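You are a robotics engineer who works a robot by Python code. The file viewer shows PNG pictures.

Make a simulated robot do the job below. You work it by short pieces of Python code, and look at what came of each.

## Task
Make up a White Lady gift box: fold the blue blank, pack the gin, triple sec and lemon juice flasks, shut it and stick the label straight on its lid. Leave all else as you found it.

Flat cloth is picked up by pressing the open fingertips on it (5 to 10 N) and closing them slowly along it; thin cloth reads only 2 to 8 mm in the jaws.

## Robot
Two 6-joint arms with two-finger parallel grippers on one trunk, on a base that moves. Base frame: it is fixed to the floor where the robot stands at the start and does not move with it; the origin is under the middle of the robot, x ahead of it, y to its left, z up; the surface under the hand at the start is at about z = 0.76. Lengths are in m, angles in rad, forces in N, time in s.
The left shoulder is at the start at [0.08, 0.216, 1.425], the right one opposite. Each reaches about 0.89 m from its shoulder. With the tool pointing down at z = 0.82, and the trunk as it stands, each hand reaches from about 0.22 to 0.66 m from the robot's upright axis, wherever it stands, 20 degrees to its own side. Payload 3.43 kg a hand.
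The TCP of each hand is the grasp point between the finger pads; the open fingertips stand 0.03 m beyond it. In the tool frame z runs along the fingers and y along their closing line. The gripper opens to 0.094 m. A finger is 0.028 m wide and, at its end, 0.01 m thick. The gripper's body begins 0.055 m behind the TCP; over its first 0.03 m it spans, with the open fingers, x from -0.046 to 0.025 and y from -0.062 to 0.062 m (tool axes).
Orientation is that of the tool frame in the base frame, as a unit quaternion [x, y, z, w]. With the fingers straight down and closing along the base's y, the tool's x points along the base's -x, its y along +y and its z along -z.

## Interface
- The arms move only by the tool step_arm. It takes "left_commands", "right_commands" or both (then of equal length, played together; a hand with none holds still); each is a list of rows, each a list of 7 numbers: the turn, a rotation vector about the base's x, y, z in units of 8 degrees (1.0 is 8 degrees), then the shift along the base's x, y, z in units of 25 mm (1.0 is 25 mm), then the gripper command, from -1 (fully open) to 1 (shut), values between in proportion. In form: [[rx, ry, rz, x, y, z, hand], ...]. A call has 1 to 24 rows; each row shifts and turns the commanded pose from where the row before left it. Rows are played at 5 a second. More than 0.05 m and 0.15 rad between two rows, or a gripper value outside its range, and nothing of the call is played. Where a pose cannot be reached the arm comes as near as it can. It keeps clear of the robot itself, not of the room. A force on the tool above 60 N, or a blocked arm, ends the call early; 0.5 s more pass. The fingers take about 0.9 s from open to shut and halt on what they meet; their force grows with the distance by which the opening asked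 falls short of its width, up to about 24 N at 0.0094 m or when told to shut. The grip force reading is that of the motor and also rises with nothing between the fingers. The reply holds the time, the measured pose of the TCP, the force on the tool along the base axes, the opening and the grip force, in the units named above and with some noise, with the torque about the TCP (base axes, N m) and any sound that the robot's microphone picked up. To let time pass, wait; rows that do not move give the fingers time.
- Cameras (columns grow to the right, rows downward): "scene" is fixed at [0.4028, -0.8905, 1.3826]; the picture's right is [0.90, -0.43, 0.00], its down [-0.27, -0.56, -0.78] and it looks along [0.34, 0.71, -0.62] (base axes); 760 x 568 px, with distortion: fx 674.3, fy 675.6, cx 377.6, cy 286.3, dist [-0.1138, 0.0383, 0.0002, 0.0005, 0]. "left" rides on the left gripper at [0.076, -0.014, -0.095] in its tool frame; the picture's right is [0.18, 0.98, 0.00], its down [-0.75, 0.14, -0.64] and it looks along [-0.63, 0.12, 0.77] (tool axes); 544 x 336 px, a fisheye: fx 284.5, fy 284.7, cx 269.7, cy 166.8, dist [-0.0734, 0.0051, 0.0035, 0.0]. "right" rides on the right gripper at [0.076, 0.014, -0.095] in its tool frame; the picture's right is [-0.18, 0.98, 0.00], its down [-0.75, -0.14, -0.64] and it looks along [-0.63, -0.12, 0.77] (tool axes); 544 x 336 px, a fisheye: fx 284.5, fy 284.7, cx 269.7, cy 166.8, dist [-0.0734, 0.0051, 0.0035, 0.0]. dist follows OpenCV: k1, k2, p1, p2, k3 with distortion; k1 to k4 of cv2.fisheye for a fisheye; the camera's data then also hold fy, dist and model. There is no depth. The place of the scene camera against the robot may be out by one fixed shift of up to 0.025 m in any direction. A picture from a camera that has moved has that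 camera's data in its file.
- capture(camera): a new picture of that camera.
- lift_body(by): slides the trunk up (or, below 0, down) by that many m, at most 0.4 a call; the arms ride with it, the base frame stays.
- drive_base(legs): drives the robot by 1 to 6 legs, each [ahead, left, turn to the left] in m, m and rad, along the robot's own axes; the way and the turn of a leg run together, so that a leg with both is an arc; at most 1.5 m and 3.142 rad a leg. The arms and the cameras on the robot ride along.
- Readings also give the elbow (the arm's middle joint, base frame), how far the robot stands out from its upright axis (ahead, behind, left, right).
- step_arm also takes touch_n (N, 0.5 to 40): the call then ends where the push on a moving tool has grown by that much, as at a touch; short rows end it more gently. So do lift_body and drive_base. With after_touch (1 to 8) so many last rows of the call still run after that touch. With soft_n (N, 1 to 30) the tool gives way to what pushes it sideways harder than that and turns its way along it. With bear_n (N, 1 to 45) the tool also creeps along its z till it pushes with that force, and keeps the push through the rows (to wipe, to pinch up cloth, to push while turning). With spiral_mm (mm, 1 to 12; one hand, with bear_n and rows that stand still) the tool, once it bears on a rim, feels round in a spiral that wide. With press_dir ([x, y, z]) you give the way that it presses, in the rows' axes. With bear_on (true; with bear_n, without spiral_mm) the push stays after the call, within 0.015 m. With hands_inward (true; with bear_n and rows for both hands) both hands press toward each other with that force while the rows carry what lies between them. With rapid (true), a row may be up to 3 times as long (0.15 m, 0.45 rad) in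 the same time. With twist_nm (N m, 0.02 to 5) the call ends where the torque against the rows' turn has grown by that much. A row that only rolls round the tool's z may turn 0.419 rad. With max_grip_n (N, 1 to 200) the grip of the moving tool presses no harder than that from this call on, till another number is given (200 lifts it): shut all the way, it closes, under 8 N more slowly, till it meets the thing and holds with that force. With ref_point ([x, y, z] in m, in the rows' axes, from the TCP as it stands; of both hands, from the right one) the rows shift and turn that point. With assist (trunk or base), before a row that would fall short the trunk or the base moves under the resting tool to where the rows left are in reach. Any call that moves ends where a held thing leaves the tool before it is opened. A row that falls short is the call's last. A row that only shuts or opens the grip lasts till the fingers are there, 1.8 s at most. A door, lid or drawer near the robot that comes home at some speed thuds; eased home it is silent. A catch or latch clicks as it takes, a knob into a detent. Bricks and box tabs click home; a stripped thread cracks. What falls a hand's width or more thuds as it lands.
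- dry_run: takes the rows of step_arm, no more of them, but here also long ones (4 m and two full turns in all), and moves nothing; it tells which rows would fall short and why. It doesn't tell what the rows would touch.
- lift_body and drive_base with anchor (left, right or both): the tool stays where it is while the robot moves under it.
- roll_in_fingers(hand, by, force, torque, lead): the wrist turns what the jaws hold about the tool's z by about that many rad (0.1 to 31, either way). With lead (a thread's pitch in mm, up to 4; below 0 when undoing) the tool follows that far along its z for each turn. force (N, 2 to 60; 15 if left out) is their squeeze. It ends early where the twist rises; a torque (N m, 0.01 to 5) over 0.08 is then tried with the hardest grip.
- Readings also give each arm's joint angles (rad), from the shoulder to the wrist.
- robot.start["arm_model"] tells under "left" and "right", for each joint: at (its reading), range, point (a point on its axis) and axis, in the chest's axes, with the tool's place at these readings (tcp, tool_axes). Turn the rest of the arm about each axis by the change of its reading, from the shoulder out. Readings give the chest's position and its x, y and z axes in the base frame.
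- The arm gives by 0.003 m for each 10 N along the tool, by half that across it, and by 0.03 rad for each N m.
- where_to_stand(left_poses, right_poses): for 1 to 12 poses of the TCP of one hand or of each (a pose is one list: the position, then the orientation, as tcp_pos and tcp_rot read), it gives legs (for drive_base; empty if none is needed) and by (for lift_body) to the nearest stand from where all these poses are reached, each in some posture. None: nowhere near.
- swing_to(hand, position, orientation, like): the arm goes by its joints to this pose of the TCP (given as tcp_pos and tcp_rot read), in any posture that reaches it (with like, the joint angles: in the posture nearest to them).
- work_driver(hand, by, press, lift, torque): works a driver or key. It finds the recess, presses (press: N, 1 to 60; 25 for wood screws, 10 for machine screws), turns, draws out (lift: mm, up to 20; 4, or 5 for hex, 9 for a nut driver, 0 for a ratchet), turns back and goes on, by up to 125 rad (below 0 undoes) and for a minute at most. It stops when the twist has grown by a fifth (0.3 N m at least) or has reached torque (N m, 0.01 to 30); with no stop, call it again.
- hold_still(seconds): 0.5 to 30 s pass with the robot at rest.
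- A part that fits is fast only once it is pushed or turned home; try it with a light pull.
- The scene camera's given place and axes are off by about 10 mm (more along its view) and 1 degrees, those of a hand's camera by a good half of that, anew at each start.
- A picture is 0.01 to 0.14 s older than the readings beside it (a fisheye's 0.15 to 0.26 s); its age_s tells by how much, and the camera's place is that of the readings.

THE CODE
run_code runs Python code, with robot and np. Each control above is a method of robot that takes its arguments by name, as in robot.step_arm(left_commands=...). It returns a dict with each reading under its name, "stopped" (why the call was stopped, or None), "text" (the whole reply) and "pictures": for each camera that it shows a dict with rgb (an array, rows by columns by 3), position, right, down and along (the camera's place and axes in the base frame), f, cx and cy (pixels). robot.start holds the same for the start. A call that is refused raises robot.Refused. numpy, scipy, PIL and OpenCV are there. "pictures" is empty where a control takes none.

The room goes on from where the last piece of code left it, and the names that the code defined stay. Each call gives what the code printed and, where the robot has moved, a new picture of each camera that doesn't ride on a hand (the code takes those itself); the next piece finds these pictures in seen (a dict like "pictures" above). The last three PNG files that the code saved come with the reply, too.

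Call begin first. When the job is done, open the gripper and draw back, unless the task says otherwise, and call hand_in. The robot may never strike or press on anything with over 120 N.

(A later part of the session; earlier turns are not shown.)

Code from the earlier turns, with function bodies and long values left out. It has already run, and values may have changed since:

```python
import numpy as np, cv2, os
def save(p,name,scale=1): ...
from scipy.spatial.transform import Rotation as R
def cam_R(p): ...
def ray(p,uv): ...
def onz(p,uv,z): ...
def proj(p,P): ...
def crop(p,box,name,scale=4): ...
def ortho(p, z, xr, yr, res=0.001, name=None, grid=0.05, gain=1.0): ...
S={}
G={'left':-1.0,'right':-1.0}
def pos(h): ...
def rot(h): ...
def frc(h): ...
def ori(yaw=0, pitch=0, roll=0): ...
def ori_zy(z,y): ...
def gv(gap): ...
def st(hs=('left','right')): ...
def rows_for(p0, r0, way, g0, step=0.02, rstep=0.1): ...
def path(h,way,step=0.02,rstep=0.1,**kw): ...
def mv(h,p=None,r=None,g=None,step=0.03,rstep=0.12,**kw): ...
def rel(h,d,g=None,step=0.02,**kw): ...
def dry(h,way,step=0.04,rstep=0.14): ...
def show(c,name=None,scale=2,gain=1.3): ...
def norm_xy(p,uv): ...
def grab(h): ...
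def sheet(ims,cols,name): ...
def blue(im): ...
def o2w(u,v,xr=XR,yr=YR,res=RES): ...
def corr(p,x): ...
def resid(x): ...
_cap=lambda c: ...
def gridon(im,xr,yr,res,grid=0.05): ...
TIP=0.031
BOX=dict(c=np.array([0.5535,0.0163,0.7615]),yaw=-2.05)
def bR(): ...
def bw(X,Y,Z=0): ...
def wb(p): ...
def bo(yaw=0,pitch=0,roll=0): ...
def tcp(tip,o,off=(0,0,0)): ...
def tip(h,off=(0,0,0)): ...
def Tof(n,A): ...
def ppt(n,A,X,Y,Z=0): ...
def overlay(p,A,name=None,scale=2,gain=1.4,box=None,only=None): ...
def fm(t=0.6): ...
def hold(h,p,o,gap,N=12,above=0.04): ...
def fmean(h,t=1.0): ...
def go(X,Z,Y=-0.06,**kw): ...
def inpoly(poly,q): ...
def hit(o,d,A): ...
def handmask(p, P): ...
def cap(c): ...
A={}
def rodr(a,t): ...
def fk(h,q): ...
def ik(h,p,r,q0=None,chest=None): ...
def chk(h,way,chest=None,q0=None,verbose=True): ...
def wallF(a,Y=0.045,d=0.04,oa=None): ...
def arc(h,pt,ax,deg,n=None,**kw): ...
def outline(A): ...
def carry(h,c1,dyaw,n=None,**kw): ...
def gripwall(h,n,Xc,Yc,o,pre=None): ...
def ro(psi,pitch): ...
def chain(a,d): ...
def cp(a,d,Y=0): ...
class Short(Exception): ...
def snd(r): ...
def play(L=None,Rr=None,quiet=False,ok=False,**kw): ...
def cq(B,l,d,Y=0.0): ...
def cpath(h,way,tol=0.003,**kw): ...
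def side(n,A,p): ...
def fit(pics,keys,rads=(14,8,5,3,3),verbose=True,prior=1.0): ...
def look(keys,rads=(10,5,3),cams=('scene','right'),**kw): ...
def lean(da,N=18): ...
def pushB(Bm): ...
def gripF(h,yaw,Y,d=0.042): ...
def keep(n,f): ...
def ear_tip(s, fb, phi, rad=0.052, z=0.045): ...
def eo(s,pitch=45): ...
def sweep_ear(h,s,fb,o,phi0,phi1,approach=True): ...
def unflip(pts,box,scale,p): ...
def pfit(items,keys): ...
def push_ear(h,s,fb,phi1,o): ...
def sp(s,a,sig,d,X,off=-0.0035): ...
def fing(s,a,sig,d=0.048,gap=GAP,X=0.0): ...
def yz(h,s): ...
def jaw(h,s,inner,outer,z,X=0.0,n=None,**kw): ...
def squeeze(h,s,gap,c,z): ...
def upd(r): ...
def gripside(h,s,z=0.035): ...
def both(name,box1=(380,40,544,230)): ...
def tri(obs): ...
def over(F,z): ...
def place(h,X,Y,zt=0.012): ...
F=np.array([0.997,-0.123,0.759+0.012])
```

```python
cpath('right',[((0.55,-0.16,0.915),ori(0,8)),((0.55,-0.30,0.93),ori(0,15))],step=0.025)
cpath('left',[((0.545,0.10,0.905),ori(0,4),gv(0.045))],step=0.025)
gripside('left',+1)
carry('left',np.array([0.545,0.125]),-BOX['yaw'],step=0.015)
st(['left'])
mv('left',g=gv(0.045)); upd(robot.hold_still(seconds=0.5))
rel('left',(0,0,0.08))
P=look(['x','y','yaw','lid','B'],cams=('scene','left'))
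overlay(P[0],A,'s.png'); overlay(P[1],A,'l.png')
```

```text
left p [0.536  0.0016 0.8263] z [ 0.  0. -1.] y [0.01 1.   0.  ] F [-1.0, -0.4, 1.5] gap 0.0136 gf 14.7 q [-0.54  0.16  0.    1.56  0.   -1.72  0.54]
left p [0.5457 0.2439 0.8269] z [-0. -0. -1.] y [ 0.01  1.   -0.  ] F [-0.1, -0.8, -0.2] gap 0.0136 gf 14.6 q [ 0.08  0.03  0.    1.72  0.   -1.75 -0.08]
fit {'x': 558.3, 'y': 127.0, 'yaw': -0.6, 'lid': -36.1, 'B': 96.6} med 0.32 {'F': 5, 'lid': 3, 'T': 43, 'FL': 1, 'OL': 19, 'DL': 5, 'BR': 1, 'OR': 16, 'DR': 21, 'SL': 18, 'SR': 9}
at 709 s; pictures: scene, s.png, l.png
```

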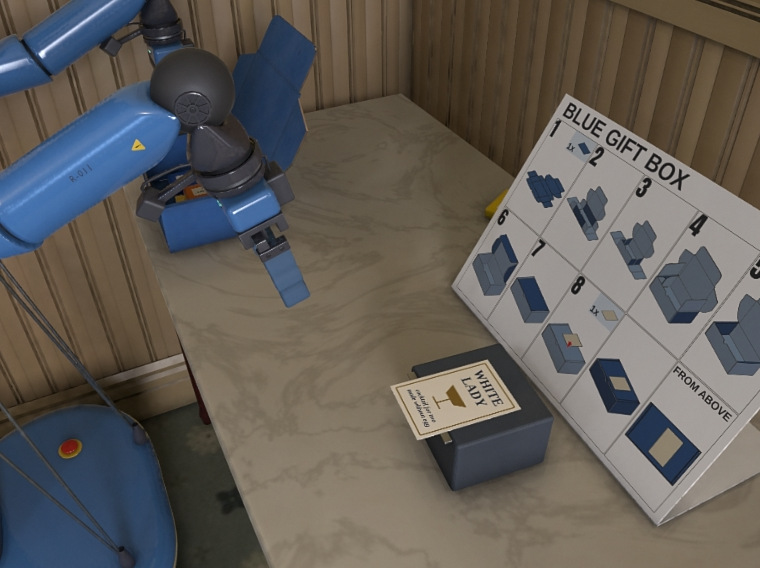

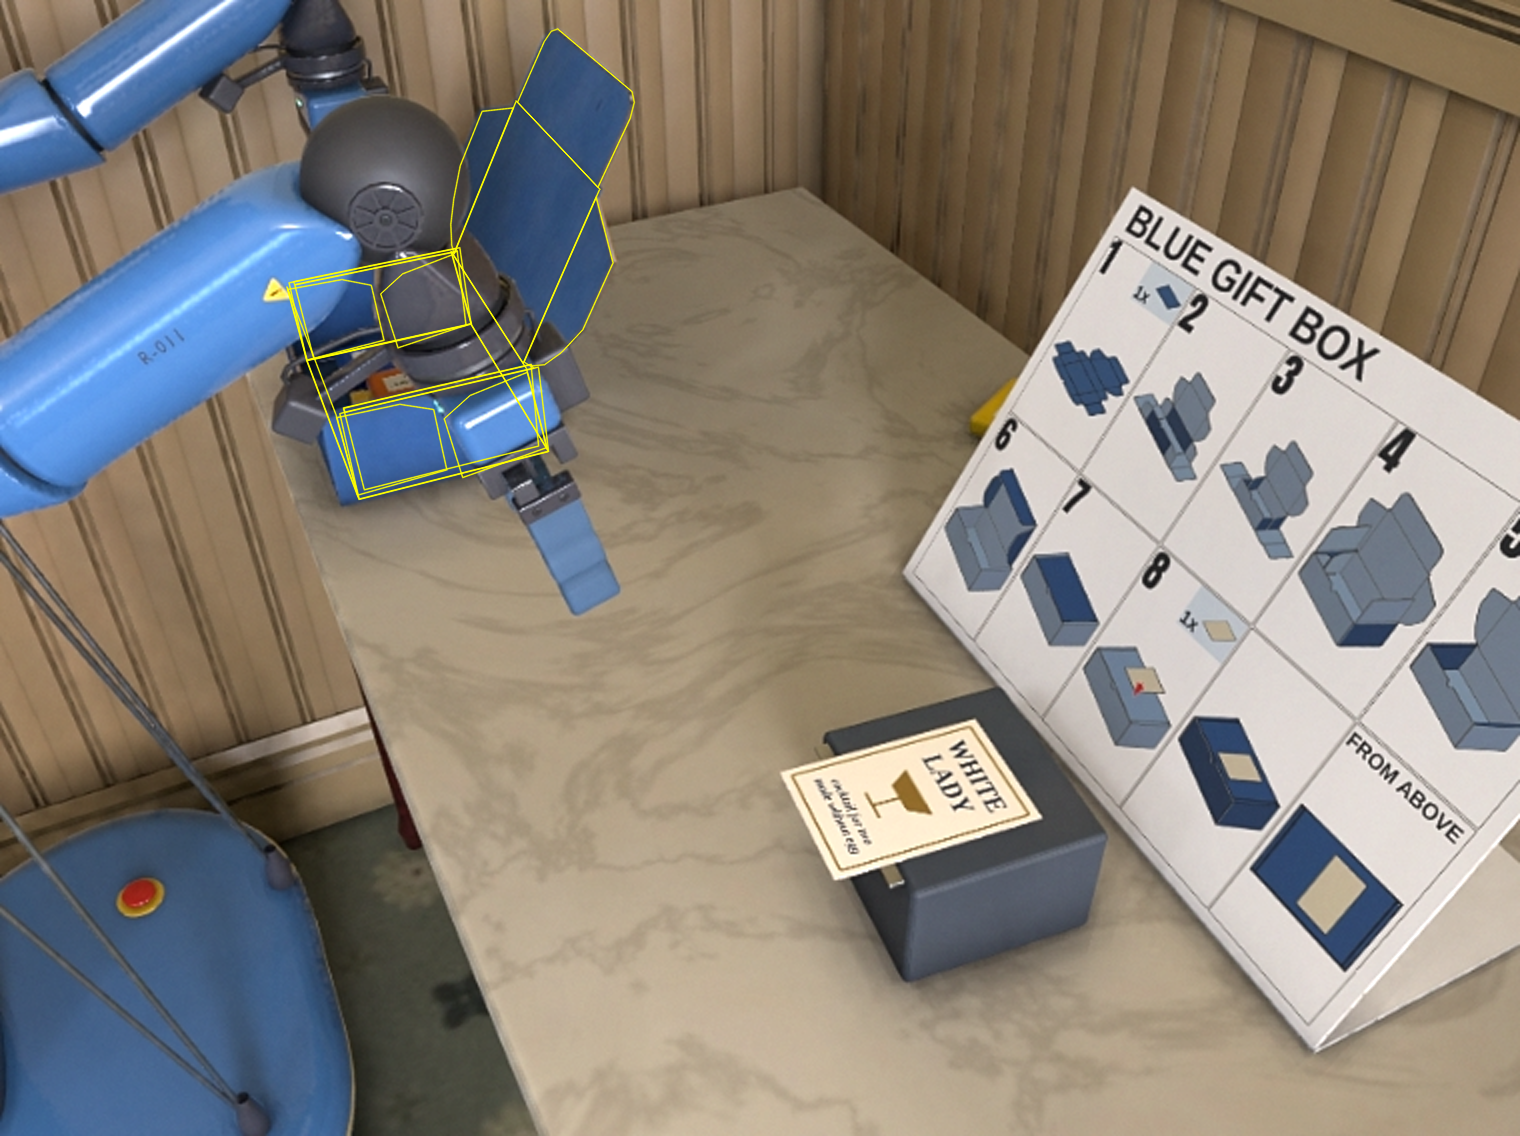

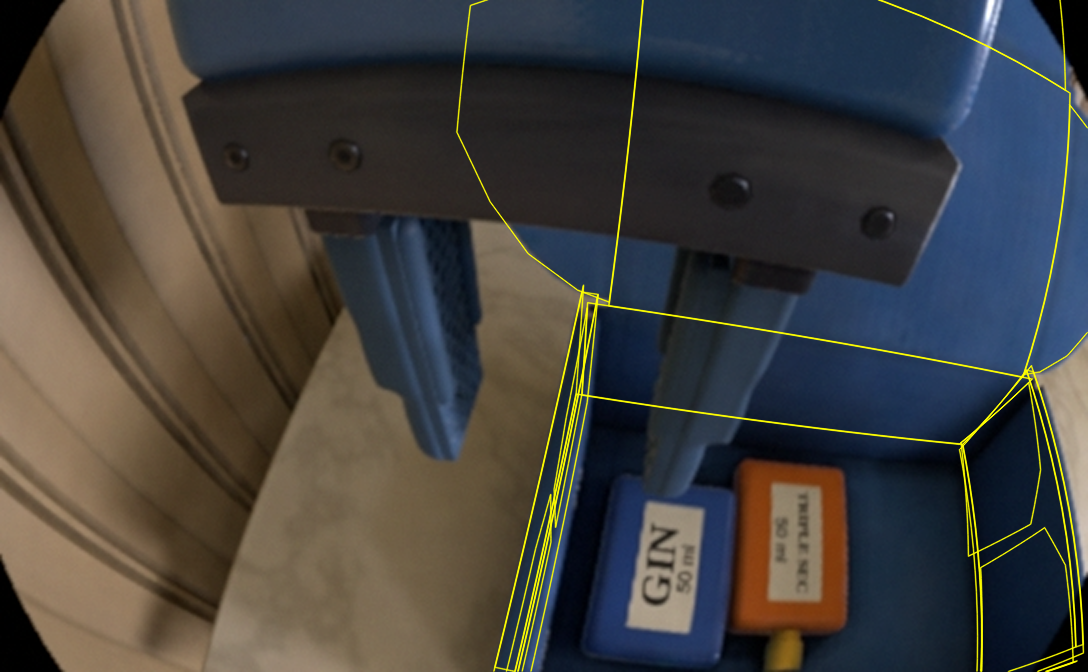

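```python
BOX['c'][:2]=(0.545,0.126); BOX['yaw']=0; A['B']=85.5; A['lid']=-24.7
way=[((0.56,0.24,0.98),ori(0,22),-1),((0.60,0.23,1.10),ori(0,45)),((0.67,0.22,1.27),ori(0,70))]
chk('left',way)
cpath('left',way,step=0.03)
way=[((0.60,-0.20,1.02),ori(0,35))]
chk('right',way)
cpath('right',way,step=0.03)
st(); print(S['left_elbow'],S['right_elbow'],S['chest position'])
```

```text
[0.56 0.24 0.98] q [ 0.08 -0.02  2.24  0.03 -1.84 -0.07] err 0.000 elbow [0.21 0.22 1.01] wrist [0.48 0.24 1.17]
[0.6  0.23 1.1 ] q [ 0.05  0.06  2.45  0.04 -1.72 -0.03] err 0.000 elbow [0.24 0.22 1.01] wrist [0.46 0.23 1.25]
[0.67 0.22 1.27] q [ 0.02  0.38  2.46  0.01 -1.62 -0.  ] err 0.000 elbow [0.35 0.22 1.05] wrist [0.48 0.22 1.34]
[0.56 0.24 0.98] q [ 0.08 -0.02  2.24  0.03 -1.84 -0.07] err 0.000 elbow [0.21 0.22 1.01] wrist [0.48 0.24 1.17]
[0.6  0.23 1.1 ] q [ 0.05  0.06  2.45  0.04 -1.72 -0.03] err 0.000 elbow [0.24 0.22 1.01] wrist [0.46 0.23 1.25]
[0.67 0.22 1.27] q [ 0.02  0.38  2.46  0.01 -1.62 -0.  ] err 0.000 elbow [0.35 0.22 1.05] wrist [0.48 0.22 1.34]
Traceback (most recent call last):
  File "code85", line 5, in <module>
    cpath('left',way,step=0.03)
    ~~~~~^^^^^^^^^^^^^^^^^^^^^^
  File "code30", line 8, in cpath
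    chk(h,w2); raise Short('ik %.3f'%e)
               ^^^^^^^^^^^^^^^^^^^^^^^^
Short: ik 0.008
at 709 s; pictures: none, as the robot has not moved
```

```python
way=[((0.555,0.243,0.912),ori(0,8)),((0.56,0.24,0.98),ori(0,22),-1),((0.60,0.23,1.10),ori(0,45)),((0.67,0.22,1.27),ori(0,70))]
cpath('left',way,step=0.03,tol=0.01)
way=[((0.60,-0.20,1.02),ori(0,35))]
chk('right',way)
cpath('right',way,step=0.03)
st(); print(S['left_elbow'],S['right_elbow'],S['chest position'])
```

```text
[ 0.6  -0.2   1.02] q [-0.05  0.    2.28 -0.03 -1.67  0.04] err 0.000 elbow [ 0.22 -0.21  1.01] wrist [ 0.48 -0.2   1.19]
left p [0.6693 0.2207 1.271 ] z [ 0.94  0.   -0.35] y [-0.  1. -0.] F [-0.1, 0.4, -0.4] gap 0.0939 gf 0.0 q [ 0.02  0.39  0.    2.47  0.02 -1.64 -0.  ]
right p [ 0.6001 -0.2005  1.0213] z [ 0.57 -0.   -0.82] y [0.01 1.   0.  ] F [-0.2, -0.6, -0.4] gap 0.0936 gf 0.1 q [-0.05  0.01  0.    2.28 -0.03 -1.68  0.04]
[0.3517, 0.2169, 1.051] [0.2212, -0.2172, 1.0108] [0.1004, 0.0002, 1.3704]
at 714 s; pictures: scene
```

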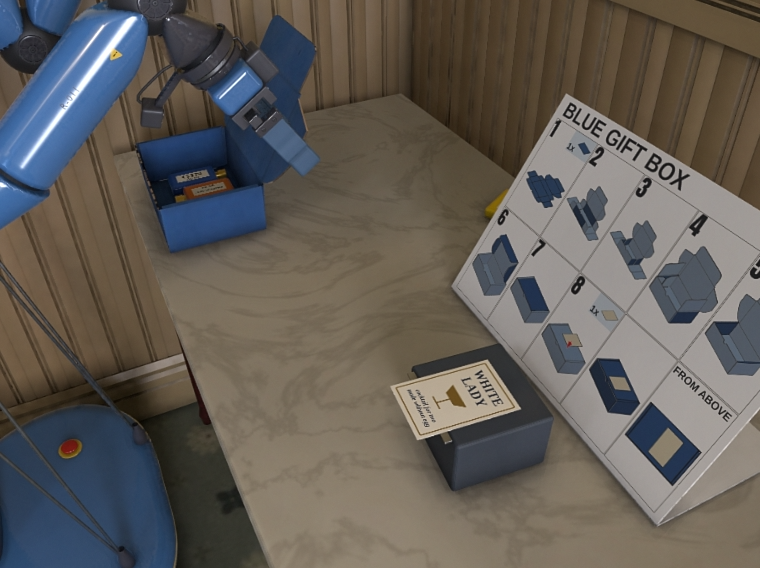

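```python
r=upd(robot.drive_base(legs=[[0.13,-0.025,0.0]])); print(r['stopped'],r['robot x, y, heading'],S['chest position'])
r=upd(robot.lift_body(by=-0.08)); print(r['stopped'],S['chest position'])
st(); print(S['left_elbow'],S['right_elbow'])
o=ro(8,38)
way=[(tcp((0.88,-0.14,0.90),o),o)]
chk('right',way); cpath('right',way,step=0.025)
upd(robot.hold_still(seconds=0.6))
pr=show('right','r.png')
ortho(pr,0.78,(0.86,1.10),(-0.26,0.0),res=0.0004,name='o.png',grid=0.02,gain=1.3)
```

```text
None [0.2263, -0.0244, 0.002] [0.2262, -0.0243, 1.3702]
None [0.2292, -0.0241, 1.2913]
left p [0.7979 0.1966 1.1924] z [ 0.94 -0.   -0.35] y [ 0.  1. -0.] F [0.7, -0.3, -0.5] gap 0.0939 gf 0.0 q [ 0.02  0.39  0.    2.47  0.01 -1.64 -0.  ]
right p [ 0.7291 -0.2239  0.9418] z [ 0.57 -0.   -0.82] y [0.01 1.   0.  ] F [0.5, -0.5, 0.5] gap 0.0936 gf 0.0 q [-0.05  0.01  0.    2.28 -0.03 -1.68  0.04]
[0.4814, 0.1923, 0.9692] [0.3497, -0.2371, 0.9285]
[ 0.861 -0.143  0.924] q [-0.18  0.3   1.81 -0.03 -1.44  0.04] err 0.000 elbow [ 0.45 -0.21  0.96] wrist [ 0.74 -0.16  1.09]
at 720 s; pictures: scene, r.png, o.png
```

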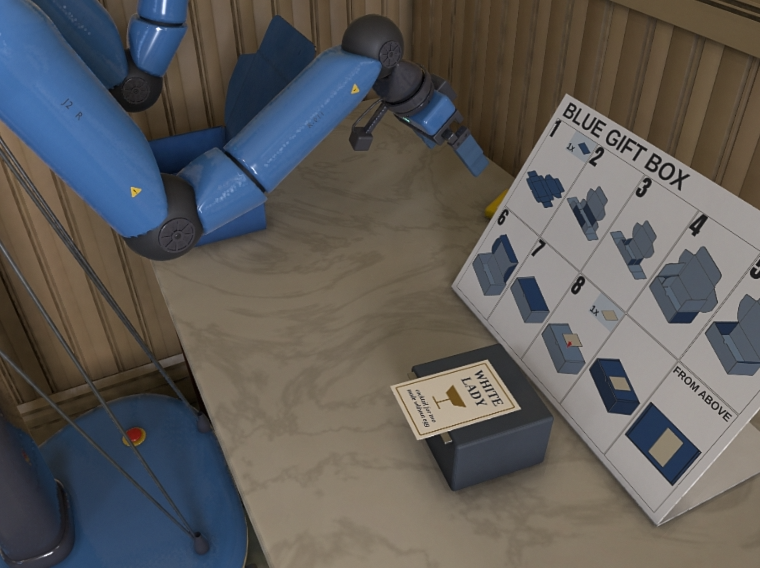

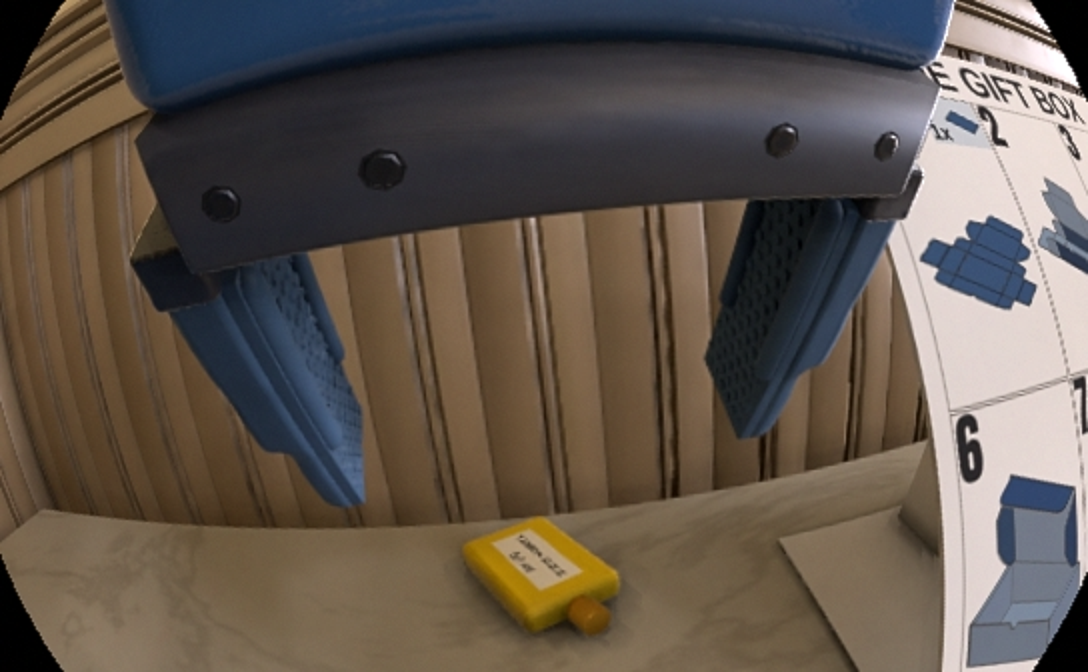

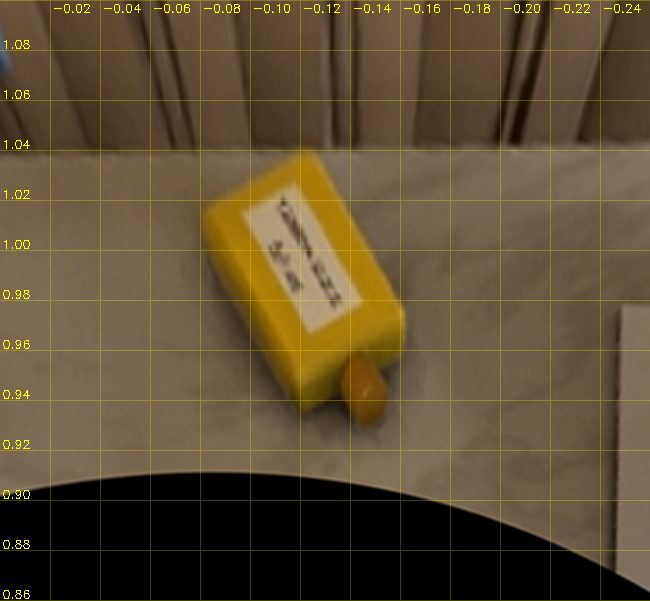

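```python
def grip_o(psi,pitch,yawobj):
    z=ro(psi,pitch).apply([0,0,1]); a=np.array([np.cos(np.radians(yawobj)),np.sin(np.radians(yawobj)),0])
    # closing line: perpendicular to z, horizontal part perpendicular to a
    y=np.cross(a,z); y/=np.linalg.norm(y)
    return ori_zy(z,y)
o=grip_o(20,27,28.5); print(o.apply([0,1,0]))
Fc=np.array([0.996,-0.121,0.759])
zt=o.apply([0,0,1])
way=[(tcp(Fc+[0,0,0.012]-0.075*zt,o),o,gv(0.078))]
chk('right',way+[(tcp(Fc+[0,0,0.010],o),o)])
cpath('right',way,step=0.02)
upd(robot.hold_still(seconds=0.6))
pr=show('right','r.png')
ortho(pr,0.78,(0.90,1.07),(-0.20,-0.04),res=0.00025,name='o.png',grid=0.02,gain=1.3)
st(['right']); print(S['chest position'])
```

```text
[-0.47581127  0.87633534 -0.07509997]
[ 0.951 -0.137  0.865] q [-0.13  0.62  1.16  0.1  -1.32 -0.39] err 0.000 elbow [ 0.55 -0.21  1.02] wrist [ 0.86 -0.17  1.05]
[ 0.983 -0.126  0.797] q [-0.14  0.79  0.63  0.12 -0.96 -0.42] err 0.000 elbow [ 0.59 -0.2   1.06] wrist [ 0.9  -0.16  0.98]
right p [ 0.9496 -0.1383  0.8677] z [ 0.43  0.16 -0.89] y [-0.47  0.88 -0.07] F [0.6, -0.5, 0.2] gap 0.0778 gf 0.1 q [-0.13  0.62  0.    1.17  0.11 -1.33 -0.39]
[0.229, -0.0241, 1.2913]
at 723 s; pictures: scene, r.png, o.png
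```

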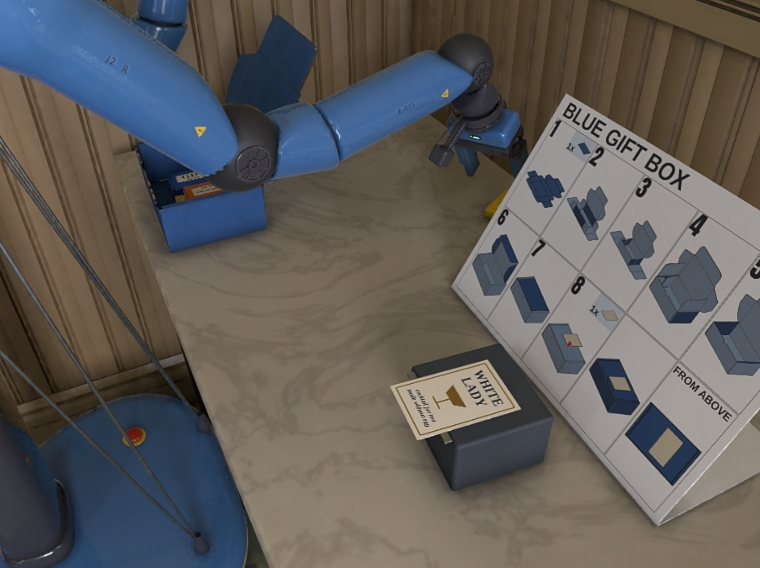

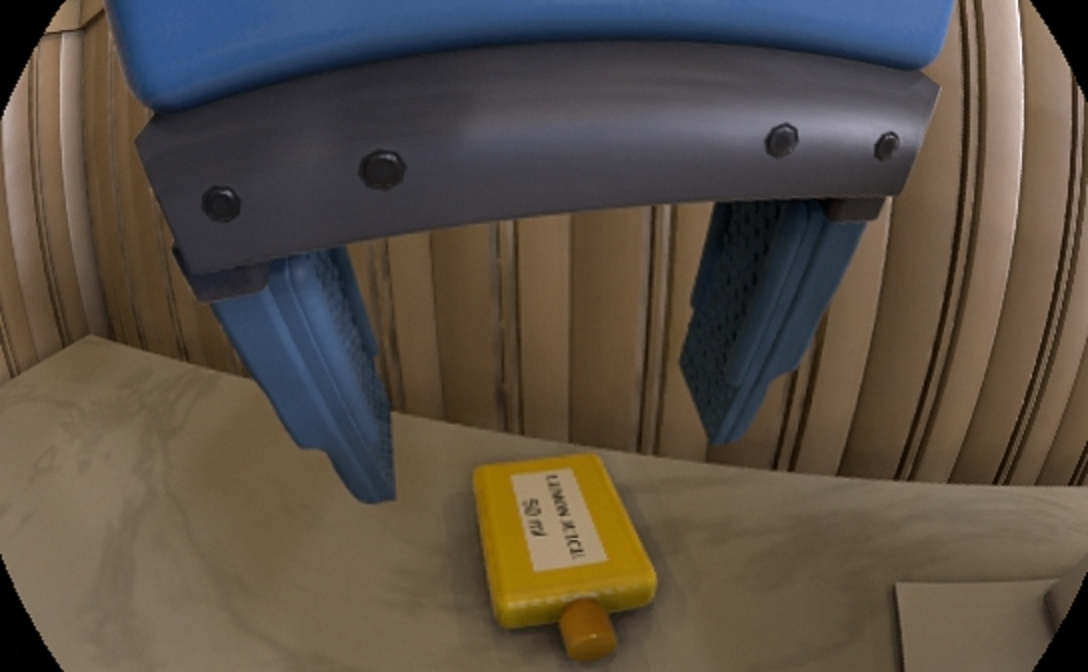

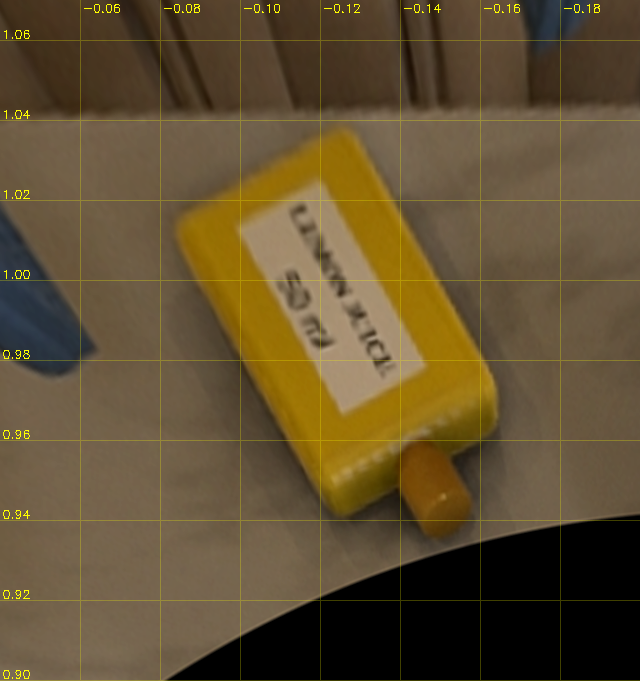

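```python
o=grip_o(21,27,29); zt=o.apply([0,0,1])
Fc=np.array([0.998,-0.1218,0.759])
cpath('right',[(tcp(Fc+[0,0,0.045],o),o)],step=0.015)
cpath('right',[(tcp(Fc+[0,0,0.018],o),o)],step=0.008,touch_n=4)
st(['right']); print(tip('right'))
r=mv('right',tcp(Fc+[0,0,0.0115],o),o,step=0.002,touch_n=3,ok=True); print(r['stopped'],tip('right'),frc('right'))
mv('right',g=1.0); st(['right'])
rel('right',(-0.01,-0.003,0.04),step=0.008)
print(fmean('right',0.6)); st(['right'])
pr=show('right','r.png')
```

```text
right p [ 0.9833 -0.1284  0.805 ] z [ 0.43  0.16 -0.89] y [-0.48  0.87 -0.07] F [0.1, -0.3, -0.9] gap 0.0778 gf 0.1 q [-0.13  0.78  0.    0.68  0.13 -1.   -0.44]
[ 0.99648863 -0.12336283  0.77740132]
None [ 0.99765277 -0.12203412  0.77127131] [-0.9 -0.5  0.5]
right p [ 0.9856 -0.1271  0.7985] z [ 0.42  0.17 -0.89] y [-0.49  0.87 -0.07] F [0.1, -0.3, 0.9] gap 0.0555 gf 23.6 q [-0.13  0.82  0.    0.59  0.14 -0.96 -0.44]
[ 0.3  0.3 -0.4]
right p [ 0.9748 -0.1292  0.8385] z [ 0.42  0.17 -0.89] y [-0.49  0.87 -0.07] F [0.3, 0.3, -0.4] gap 0.0555 gf 23.8 q [-0.13  0.72  0.    0.9   0.12 -1.17 -0.42]
at 730 s; pictures: scene, r.png
```

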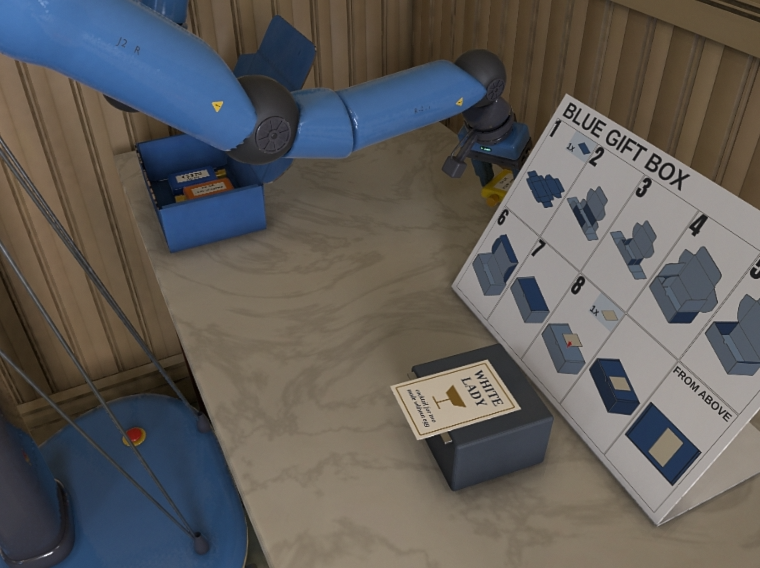

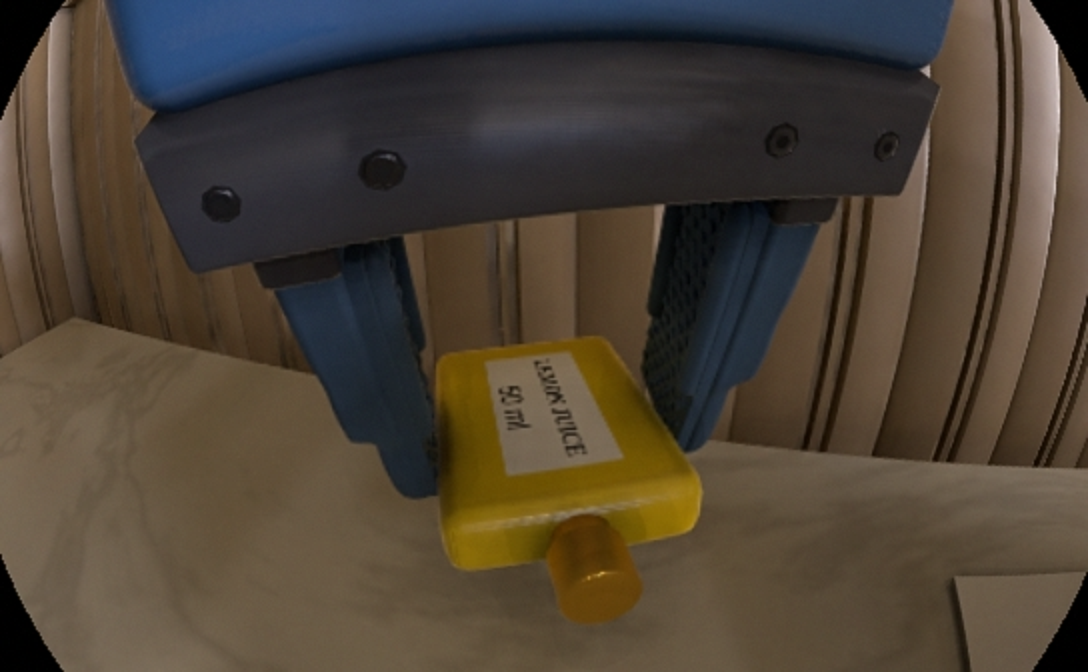

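```python
oL=rot('right'); o2=R.from_euler('z',-29,degrees=True)*oL
o1=R.from_euler('z',-15,degrees=True)*oL
cpath('right',[(tcp((0.90,-0.135,0.825),o1),o1),(tcp((0.76,-0.16,0.83),o2),o2),(tcp((0.735,-0.19,0.83),o2),o2)],step=0.02)
r=upd(robot.lift_body(by=0.08)); print(r['stopped'],S['chest position'])
r=upd(robot.drive_base(legs=[[-0.13,0.0,0.0]])); print(r['stopped'],r['robot x, y, heading'],S['chest position'])
st()
cpath('right',[(tcp((0.60,-0.20,0.80),o2),o2),(tcp((0.60,-0.20,0.777),o2),o2)],step=0.012)
r=rel('right',(0,0,-0.010),step=0.002,touch_n=2.5,ok=True); print(r['stopped'],tip('right'),frc('right'))
mv('right',g=gv(0.075)); upd(robot.hold_still(seconds=0.5))
rel('right',(0,0,0.03),step=0.01)
o=ori(0,0); cpath('right',[(tcp((0.598,-0.20,0.83),o),o)],step=0.015)
upd(robot.hold_still(seconds=0.6))
pr=show('right','r.png')
ortho(pr,0.78,(0.52,0.68),(-0.28,-0.12),res=0.00025,name='o.png',grid=0.02,gain=1.3)
```

```text
None [0.2272, -0.0236, 1.3728]
None [0.0958, -0.0226, 0.0] [0.0981, -0.024, 1.3726]
left p [0.6666 0.1951 1.2736] z [ 0.94 -0.   -0.35] y [ 0.  1. -0.] F [0.0, 0.6, 0.2] gap 0.0939 gf 0.1 q [ 0.02  0.39  0.    2.47  0.02 -1.64 -0.  ]
right p [ 0.5906 -0.1871  0.9369] z [ 0.45 -0.06 -0.89] y [ 0.    1.   -0.07] F [0.9, 0.5, -1.4] gap 0.0555 gf 24.0 q [-0.2  -0.03  0.    2.07 -0.15 -1.6   0.14]
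  >> stopped in row 5 (right hand): the force on the tool changed by as much as was asked; the commanded pose now lies on the row's line, as far along as the tool got
stopped in row 5 (right hand): the force on the tool changed by as much as was asked; the commanded pose now lies on the row's line, as far along as the tool got [ 0.60188795 -0.20123756  0.77193336] [0.  0.6 0.3]
at 746 s; pictures: scene, r.png, o.png
```

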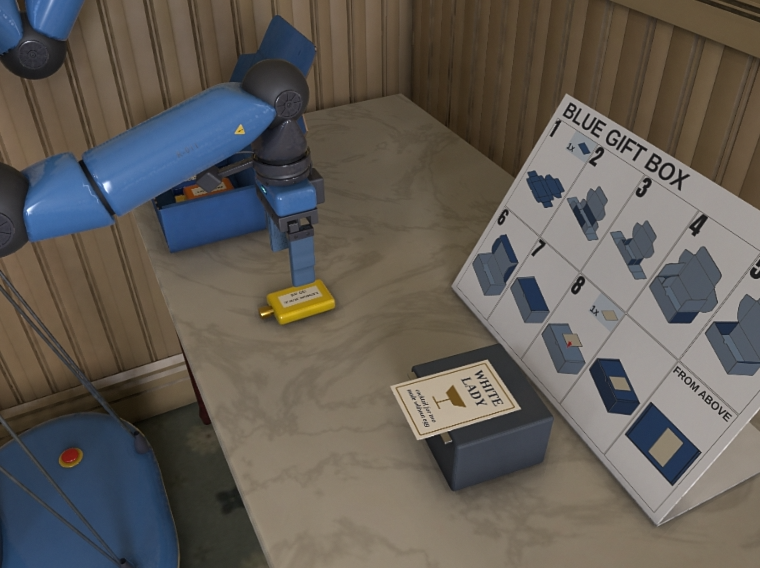

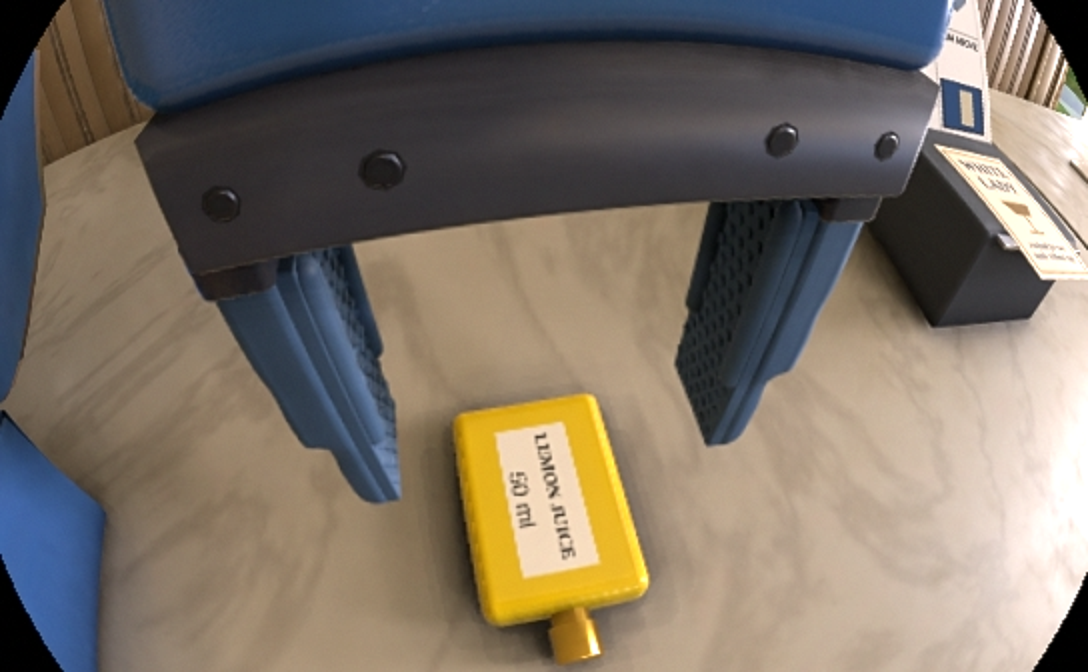

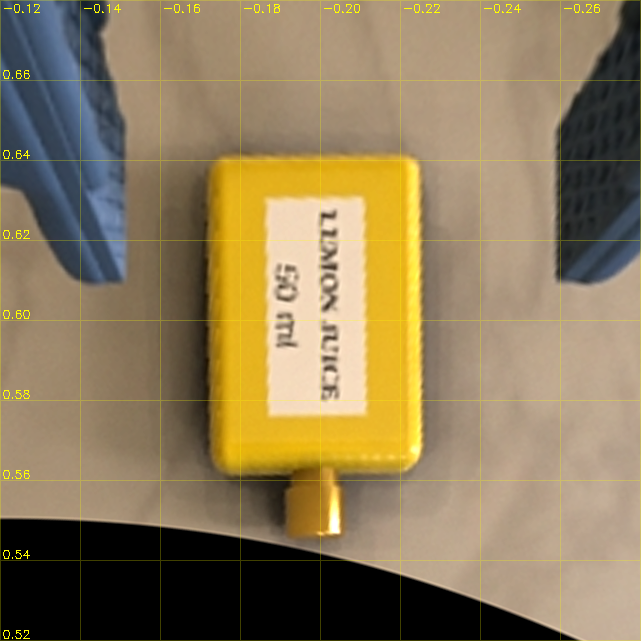

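```python
o=ori(0,0)
cpath('right',[(tcp((0.601,-0.199,0.80),o),o),(tcp((0.601,-0.199,0.775),o),o)],step=0.012)
r=mv('right',tcp((0.601,-0.199,0.7645),o),o,step=0.003,touch_n=3,ok=True); print(tip('right'),frc('right'))
mv('right',g=1.0); st(['right'])
cpath('right',[(tcp((0.601,-0.199,0.82),o),o),(tcp((0.54,-0.33,0.85),o),o)],step=0.02)
way=[((0.60,0.22,1.10),ori(0,45)),((0.56,0.24,0.98),ori(0,22)),((0.55,0.243,0.91),ori(0,8),gv(0.045))]
cpath('left',way,step=0.03)
P=look(['x','y','yaw'],cams=('scene','left'))
overlay(P[0],A,'s.png'); overlay(P[1],A,'l.png'); st()
```

```text
[ 0.602648   -0.1995      0.76450099] [-0.3  0.2 -0.2]
right p [ 0.6029 -0.1994  0.7954] z [ 0.  0. -1.] y [0. 1. 0.] F [0.5, 0.7, -0.5] gap 0.0553 gf 24.4 q [-0.1   0.19  0.    1.43  0.   -1.61  0.1 ]
fit {'x': 543.5, 'y': 128.6, 'yaw': -1.1} med 0.51 {'lid': 1, 'T': 38, 'OL': 22, 'SL': 23, 'B': 2, 'BL': 2, 'DL': 6, 'BR': 1, 'OR': 6, 'SR': 5, 'DR': 6}
left p [0.5494 0.2438 0.9121] z [ 0.14 -0.   -0.99] y [ 0.  1. -0.] F [0.2, 0.5, 0.1] gap 0.0448 gf 0.0 q [ 0.15  0.02  0.    2.    0.02 -1.88 -0.14]
right p [ 0.5395 -0.3302  0.8816] z [-0.    0.01 -1.  ] y [-0.    1.    0.01] F [-0.6, 0.1, -0.8] gap 0.0553 gf 23.3 q [ 0.25  0.06  0.    1.86  0.   -1.92 -0.25]
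at 756 s; pictures: scene, s.png, l.png
```

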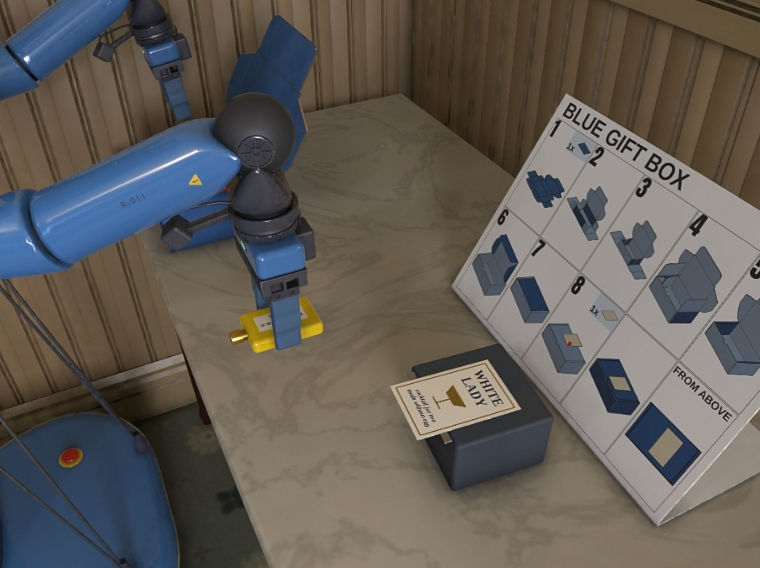

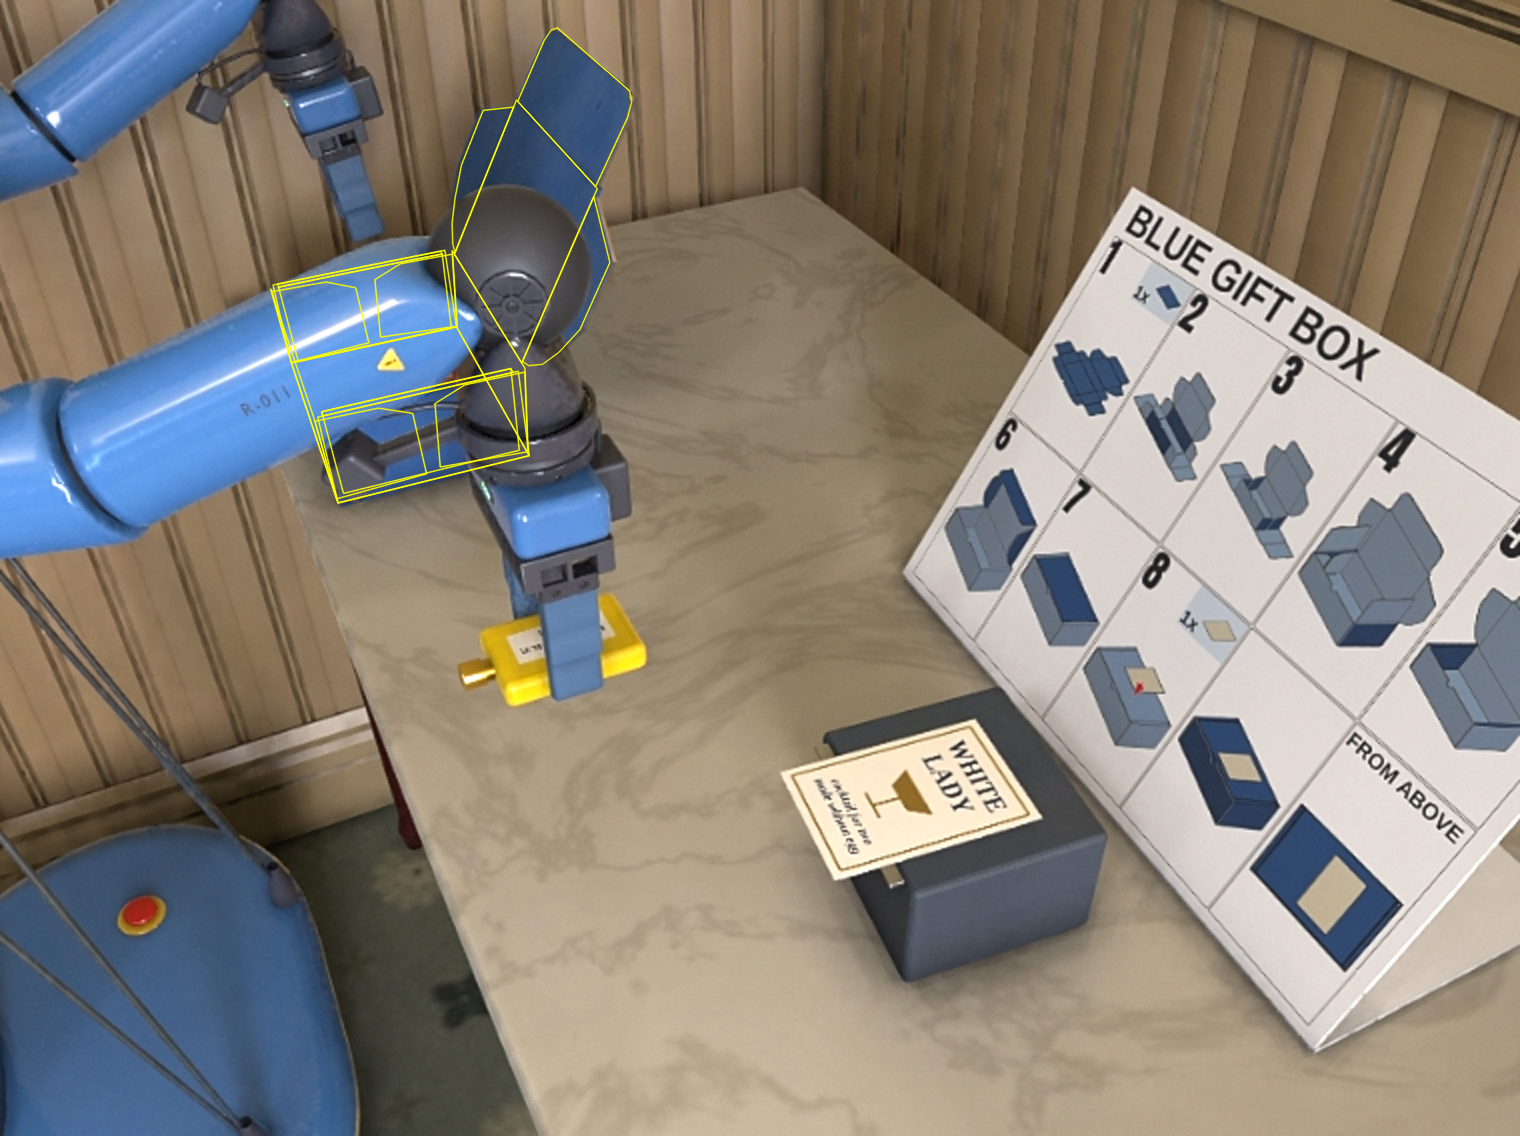

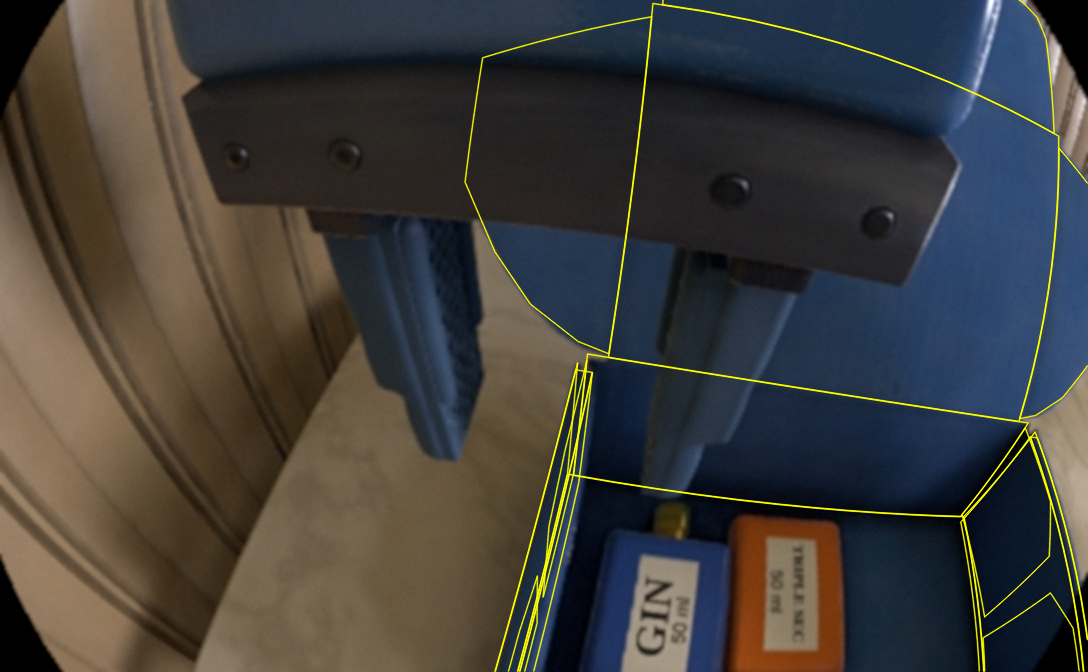

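```python
BOX['c'][:2]=(0.544,0.127); BOX['yaw']=-0.5
cpath('left',[(bw(0,0.1175,0.095+TIP),bo()),(bw(0,0.1175,0.035+TIP),bo())],step=0.012)
mv('left',g=gv(0.008)); st(['left'])
carry('left',np.array([0.545,-0.09]),-BOX['yaw'],step=0.015)
st(['left'])
mv('left',g=gv(0.045)); upd(robot.hold_still(seconds=0.5))
rel('left',(0,0,0.065))
cpath('left',[((0.55,0.22,0.90),ori(0,10))],step=0.03)
cpath('right',[(tcp((0.545,-0.30,0.872),ori(0,2)),ori(0,2)),(tcp(bw(0.016,-0.061,0.11),ori(0,2)),ori(0,2))],step=0.02)
upd(robot.hold_still(seconds=0.5))
P=look(['x','y','yaw'],cams=('scene','right'))
overlay(P[0],A,'s.png'); overlay(P[1],A,'r.png'); st()
ortho(P[1],0.7825,(0.45,0.64),(-0.22,0.04),res=0.0003,name='o.png',grid=0.02,gain=1.6)
```

```text
left p [0.5465 0.2452 0.8261] z [ 0.    0.01 -1.  ] y [0.01 1.   0.01] F [0.6, 0.2, -0.4] gap 0.0137 gf 14.7 q [ 0.14  0.04  0.    1.71 -0.   -1.74 -0.15]
left p [0.5475 0.0263 0.825 ] z [ 0.    0.01 -1.  ] y [-0.    1.    0.01] F [0.1, 1.3, 3.2] gap 0.0136 gf 13.9 q [-0.42  0.13  0.    1.6  -0.01 -1.73  0.42]
fit {'x': 545.8, 'y': -90.3, 'yaw': 0.3} med 0.36 {'base': 1, 'F': 13, 'B': 12, 'lid': 3, 'T': 43, 'FL': 10, 'OL': 33, 'SL': 25, 'DL': 18, 'FR': 1, 'BR': 10, 'OR': 38, 'DR': 27, 'BL': 1, 'SR': 10}
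left p [0.5485 0.2218 0.8993] z [ 0.17  0.   -0.98] y [-0.01  1.    0.  ] F [-0.6, -0.1, -0.1] gap 0.0455 gf 0.1 q [ 0.09 -0.02  0.    2.    0.02 -1.81 -0.08]
right p [ 0.5585 -0.1516  0.9013] z [ 0.03 -0.01 -1.  ] y [ 0.    1.   -0.01] F [0.6, 0.1, -0.6] gap 0.0553 gf 24.0 q [-0.23  0.11  0.    1.87 -0.01 -1.95  0.23]
at 770 s; pictures: scene, s.png, r.png, o.png
```

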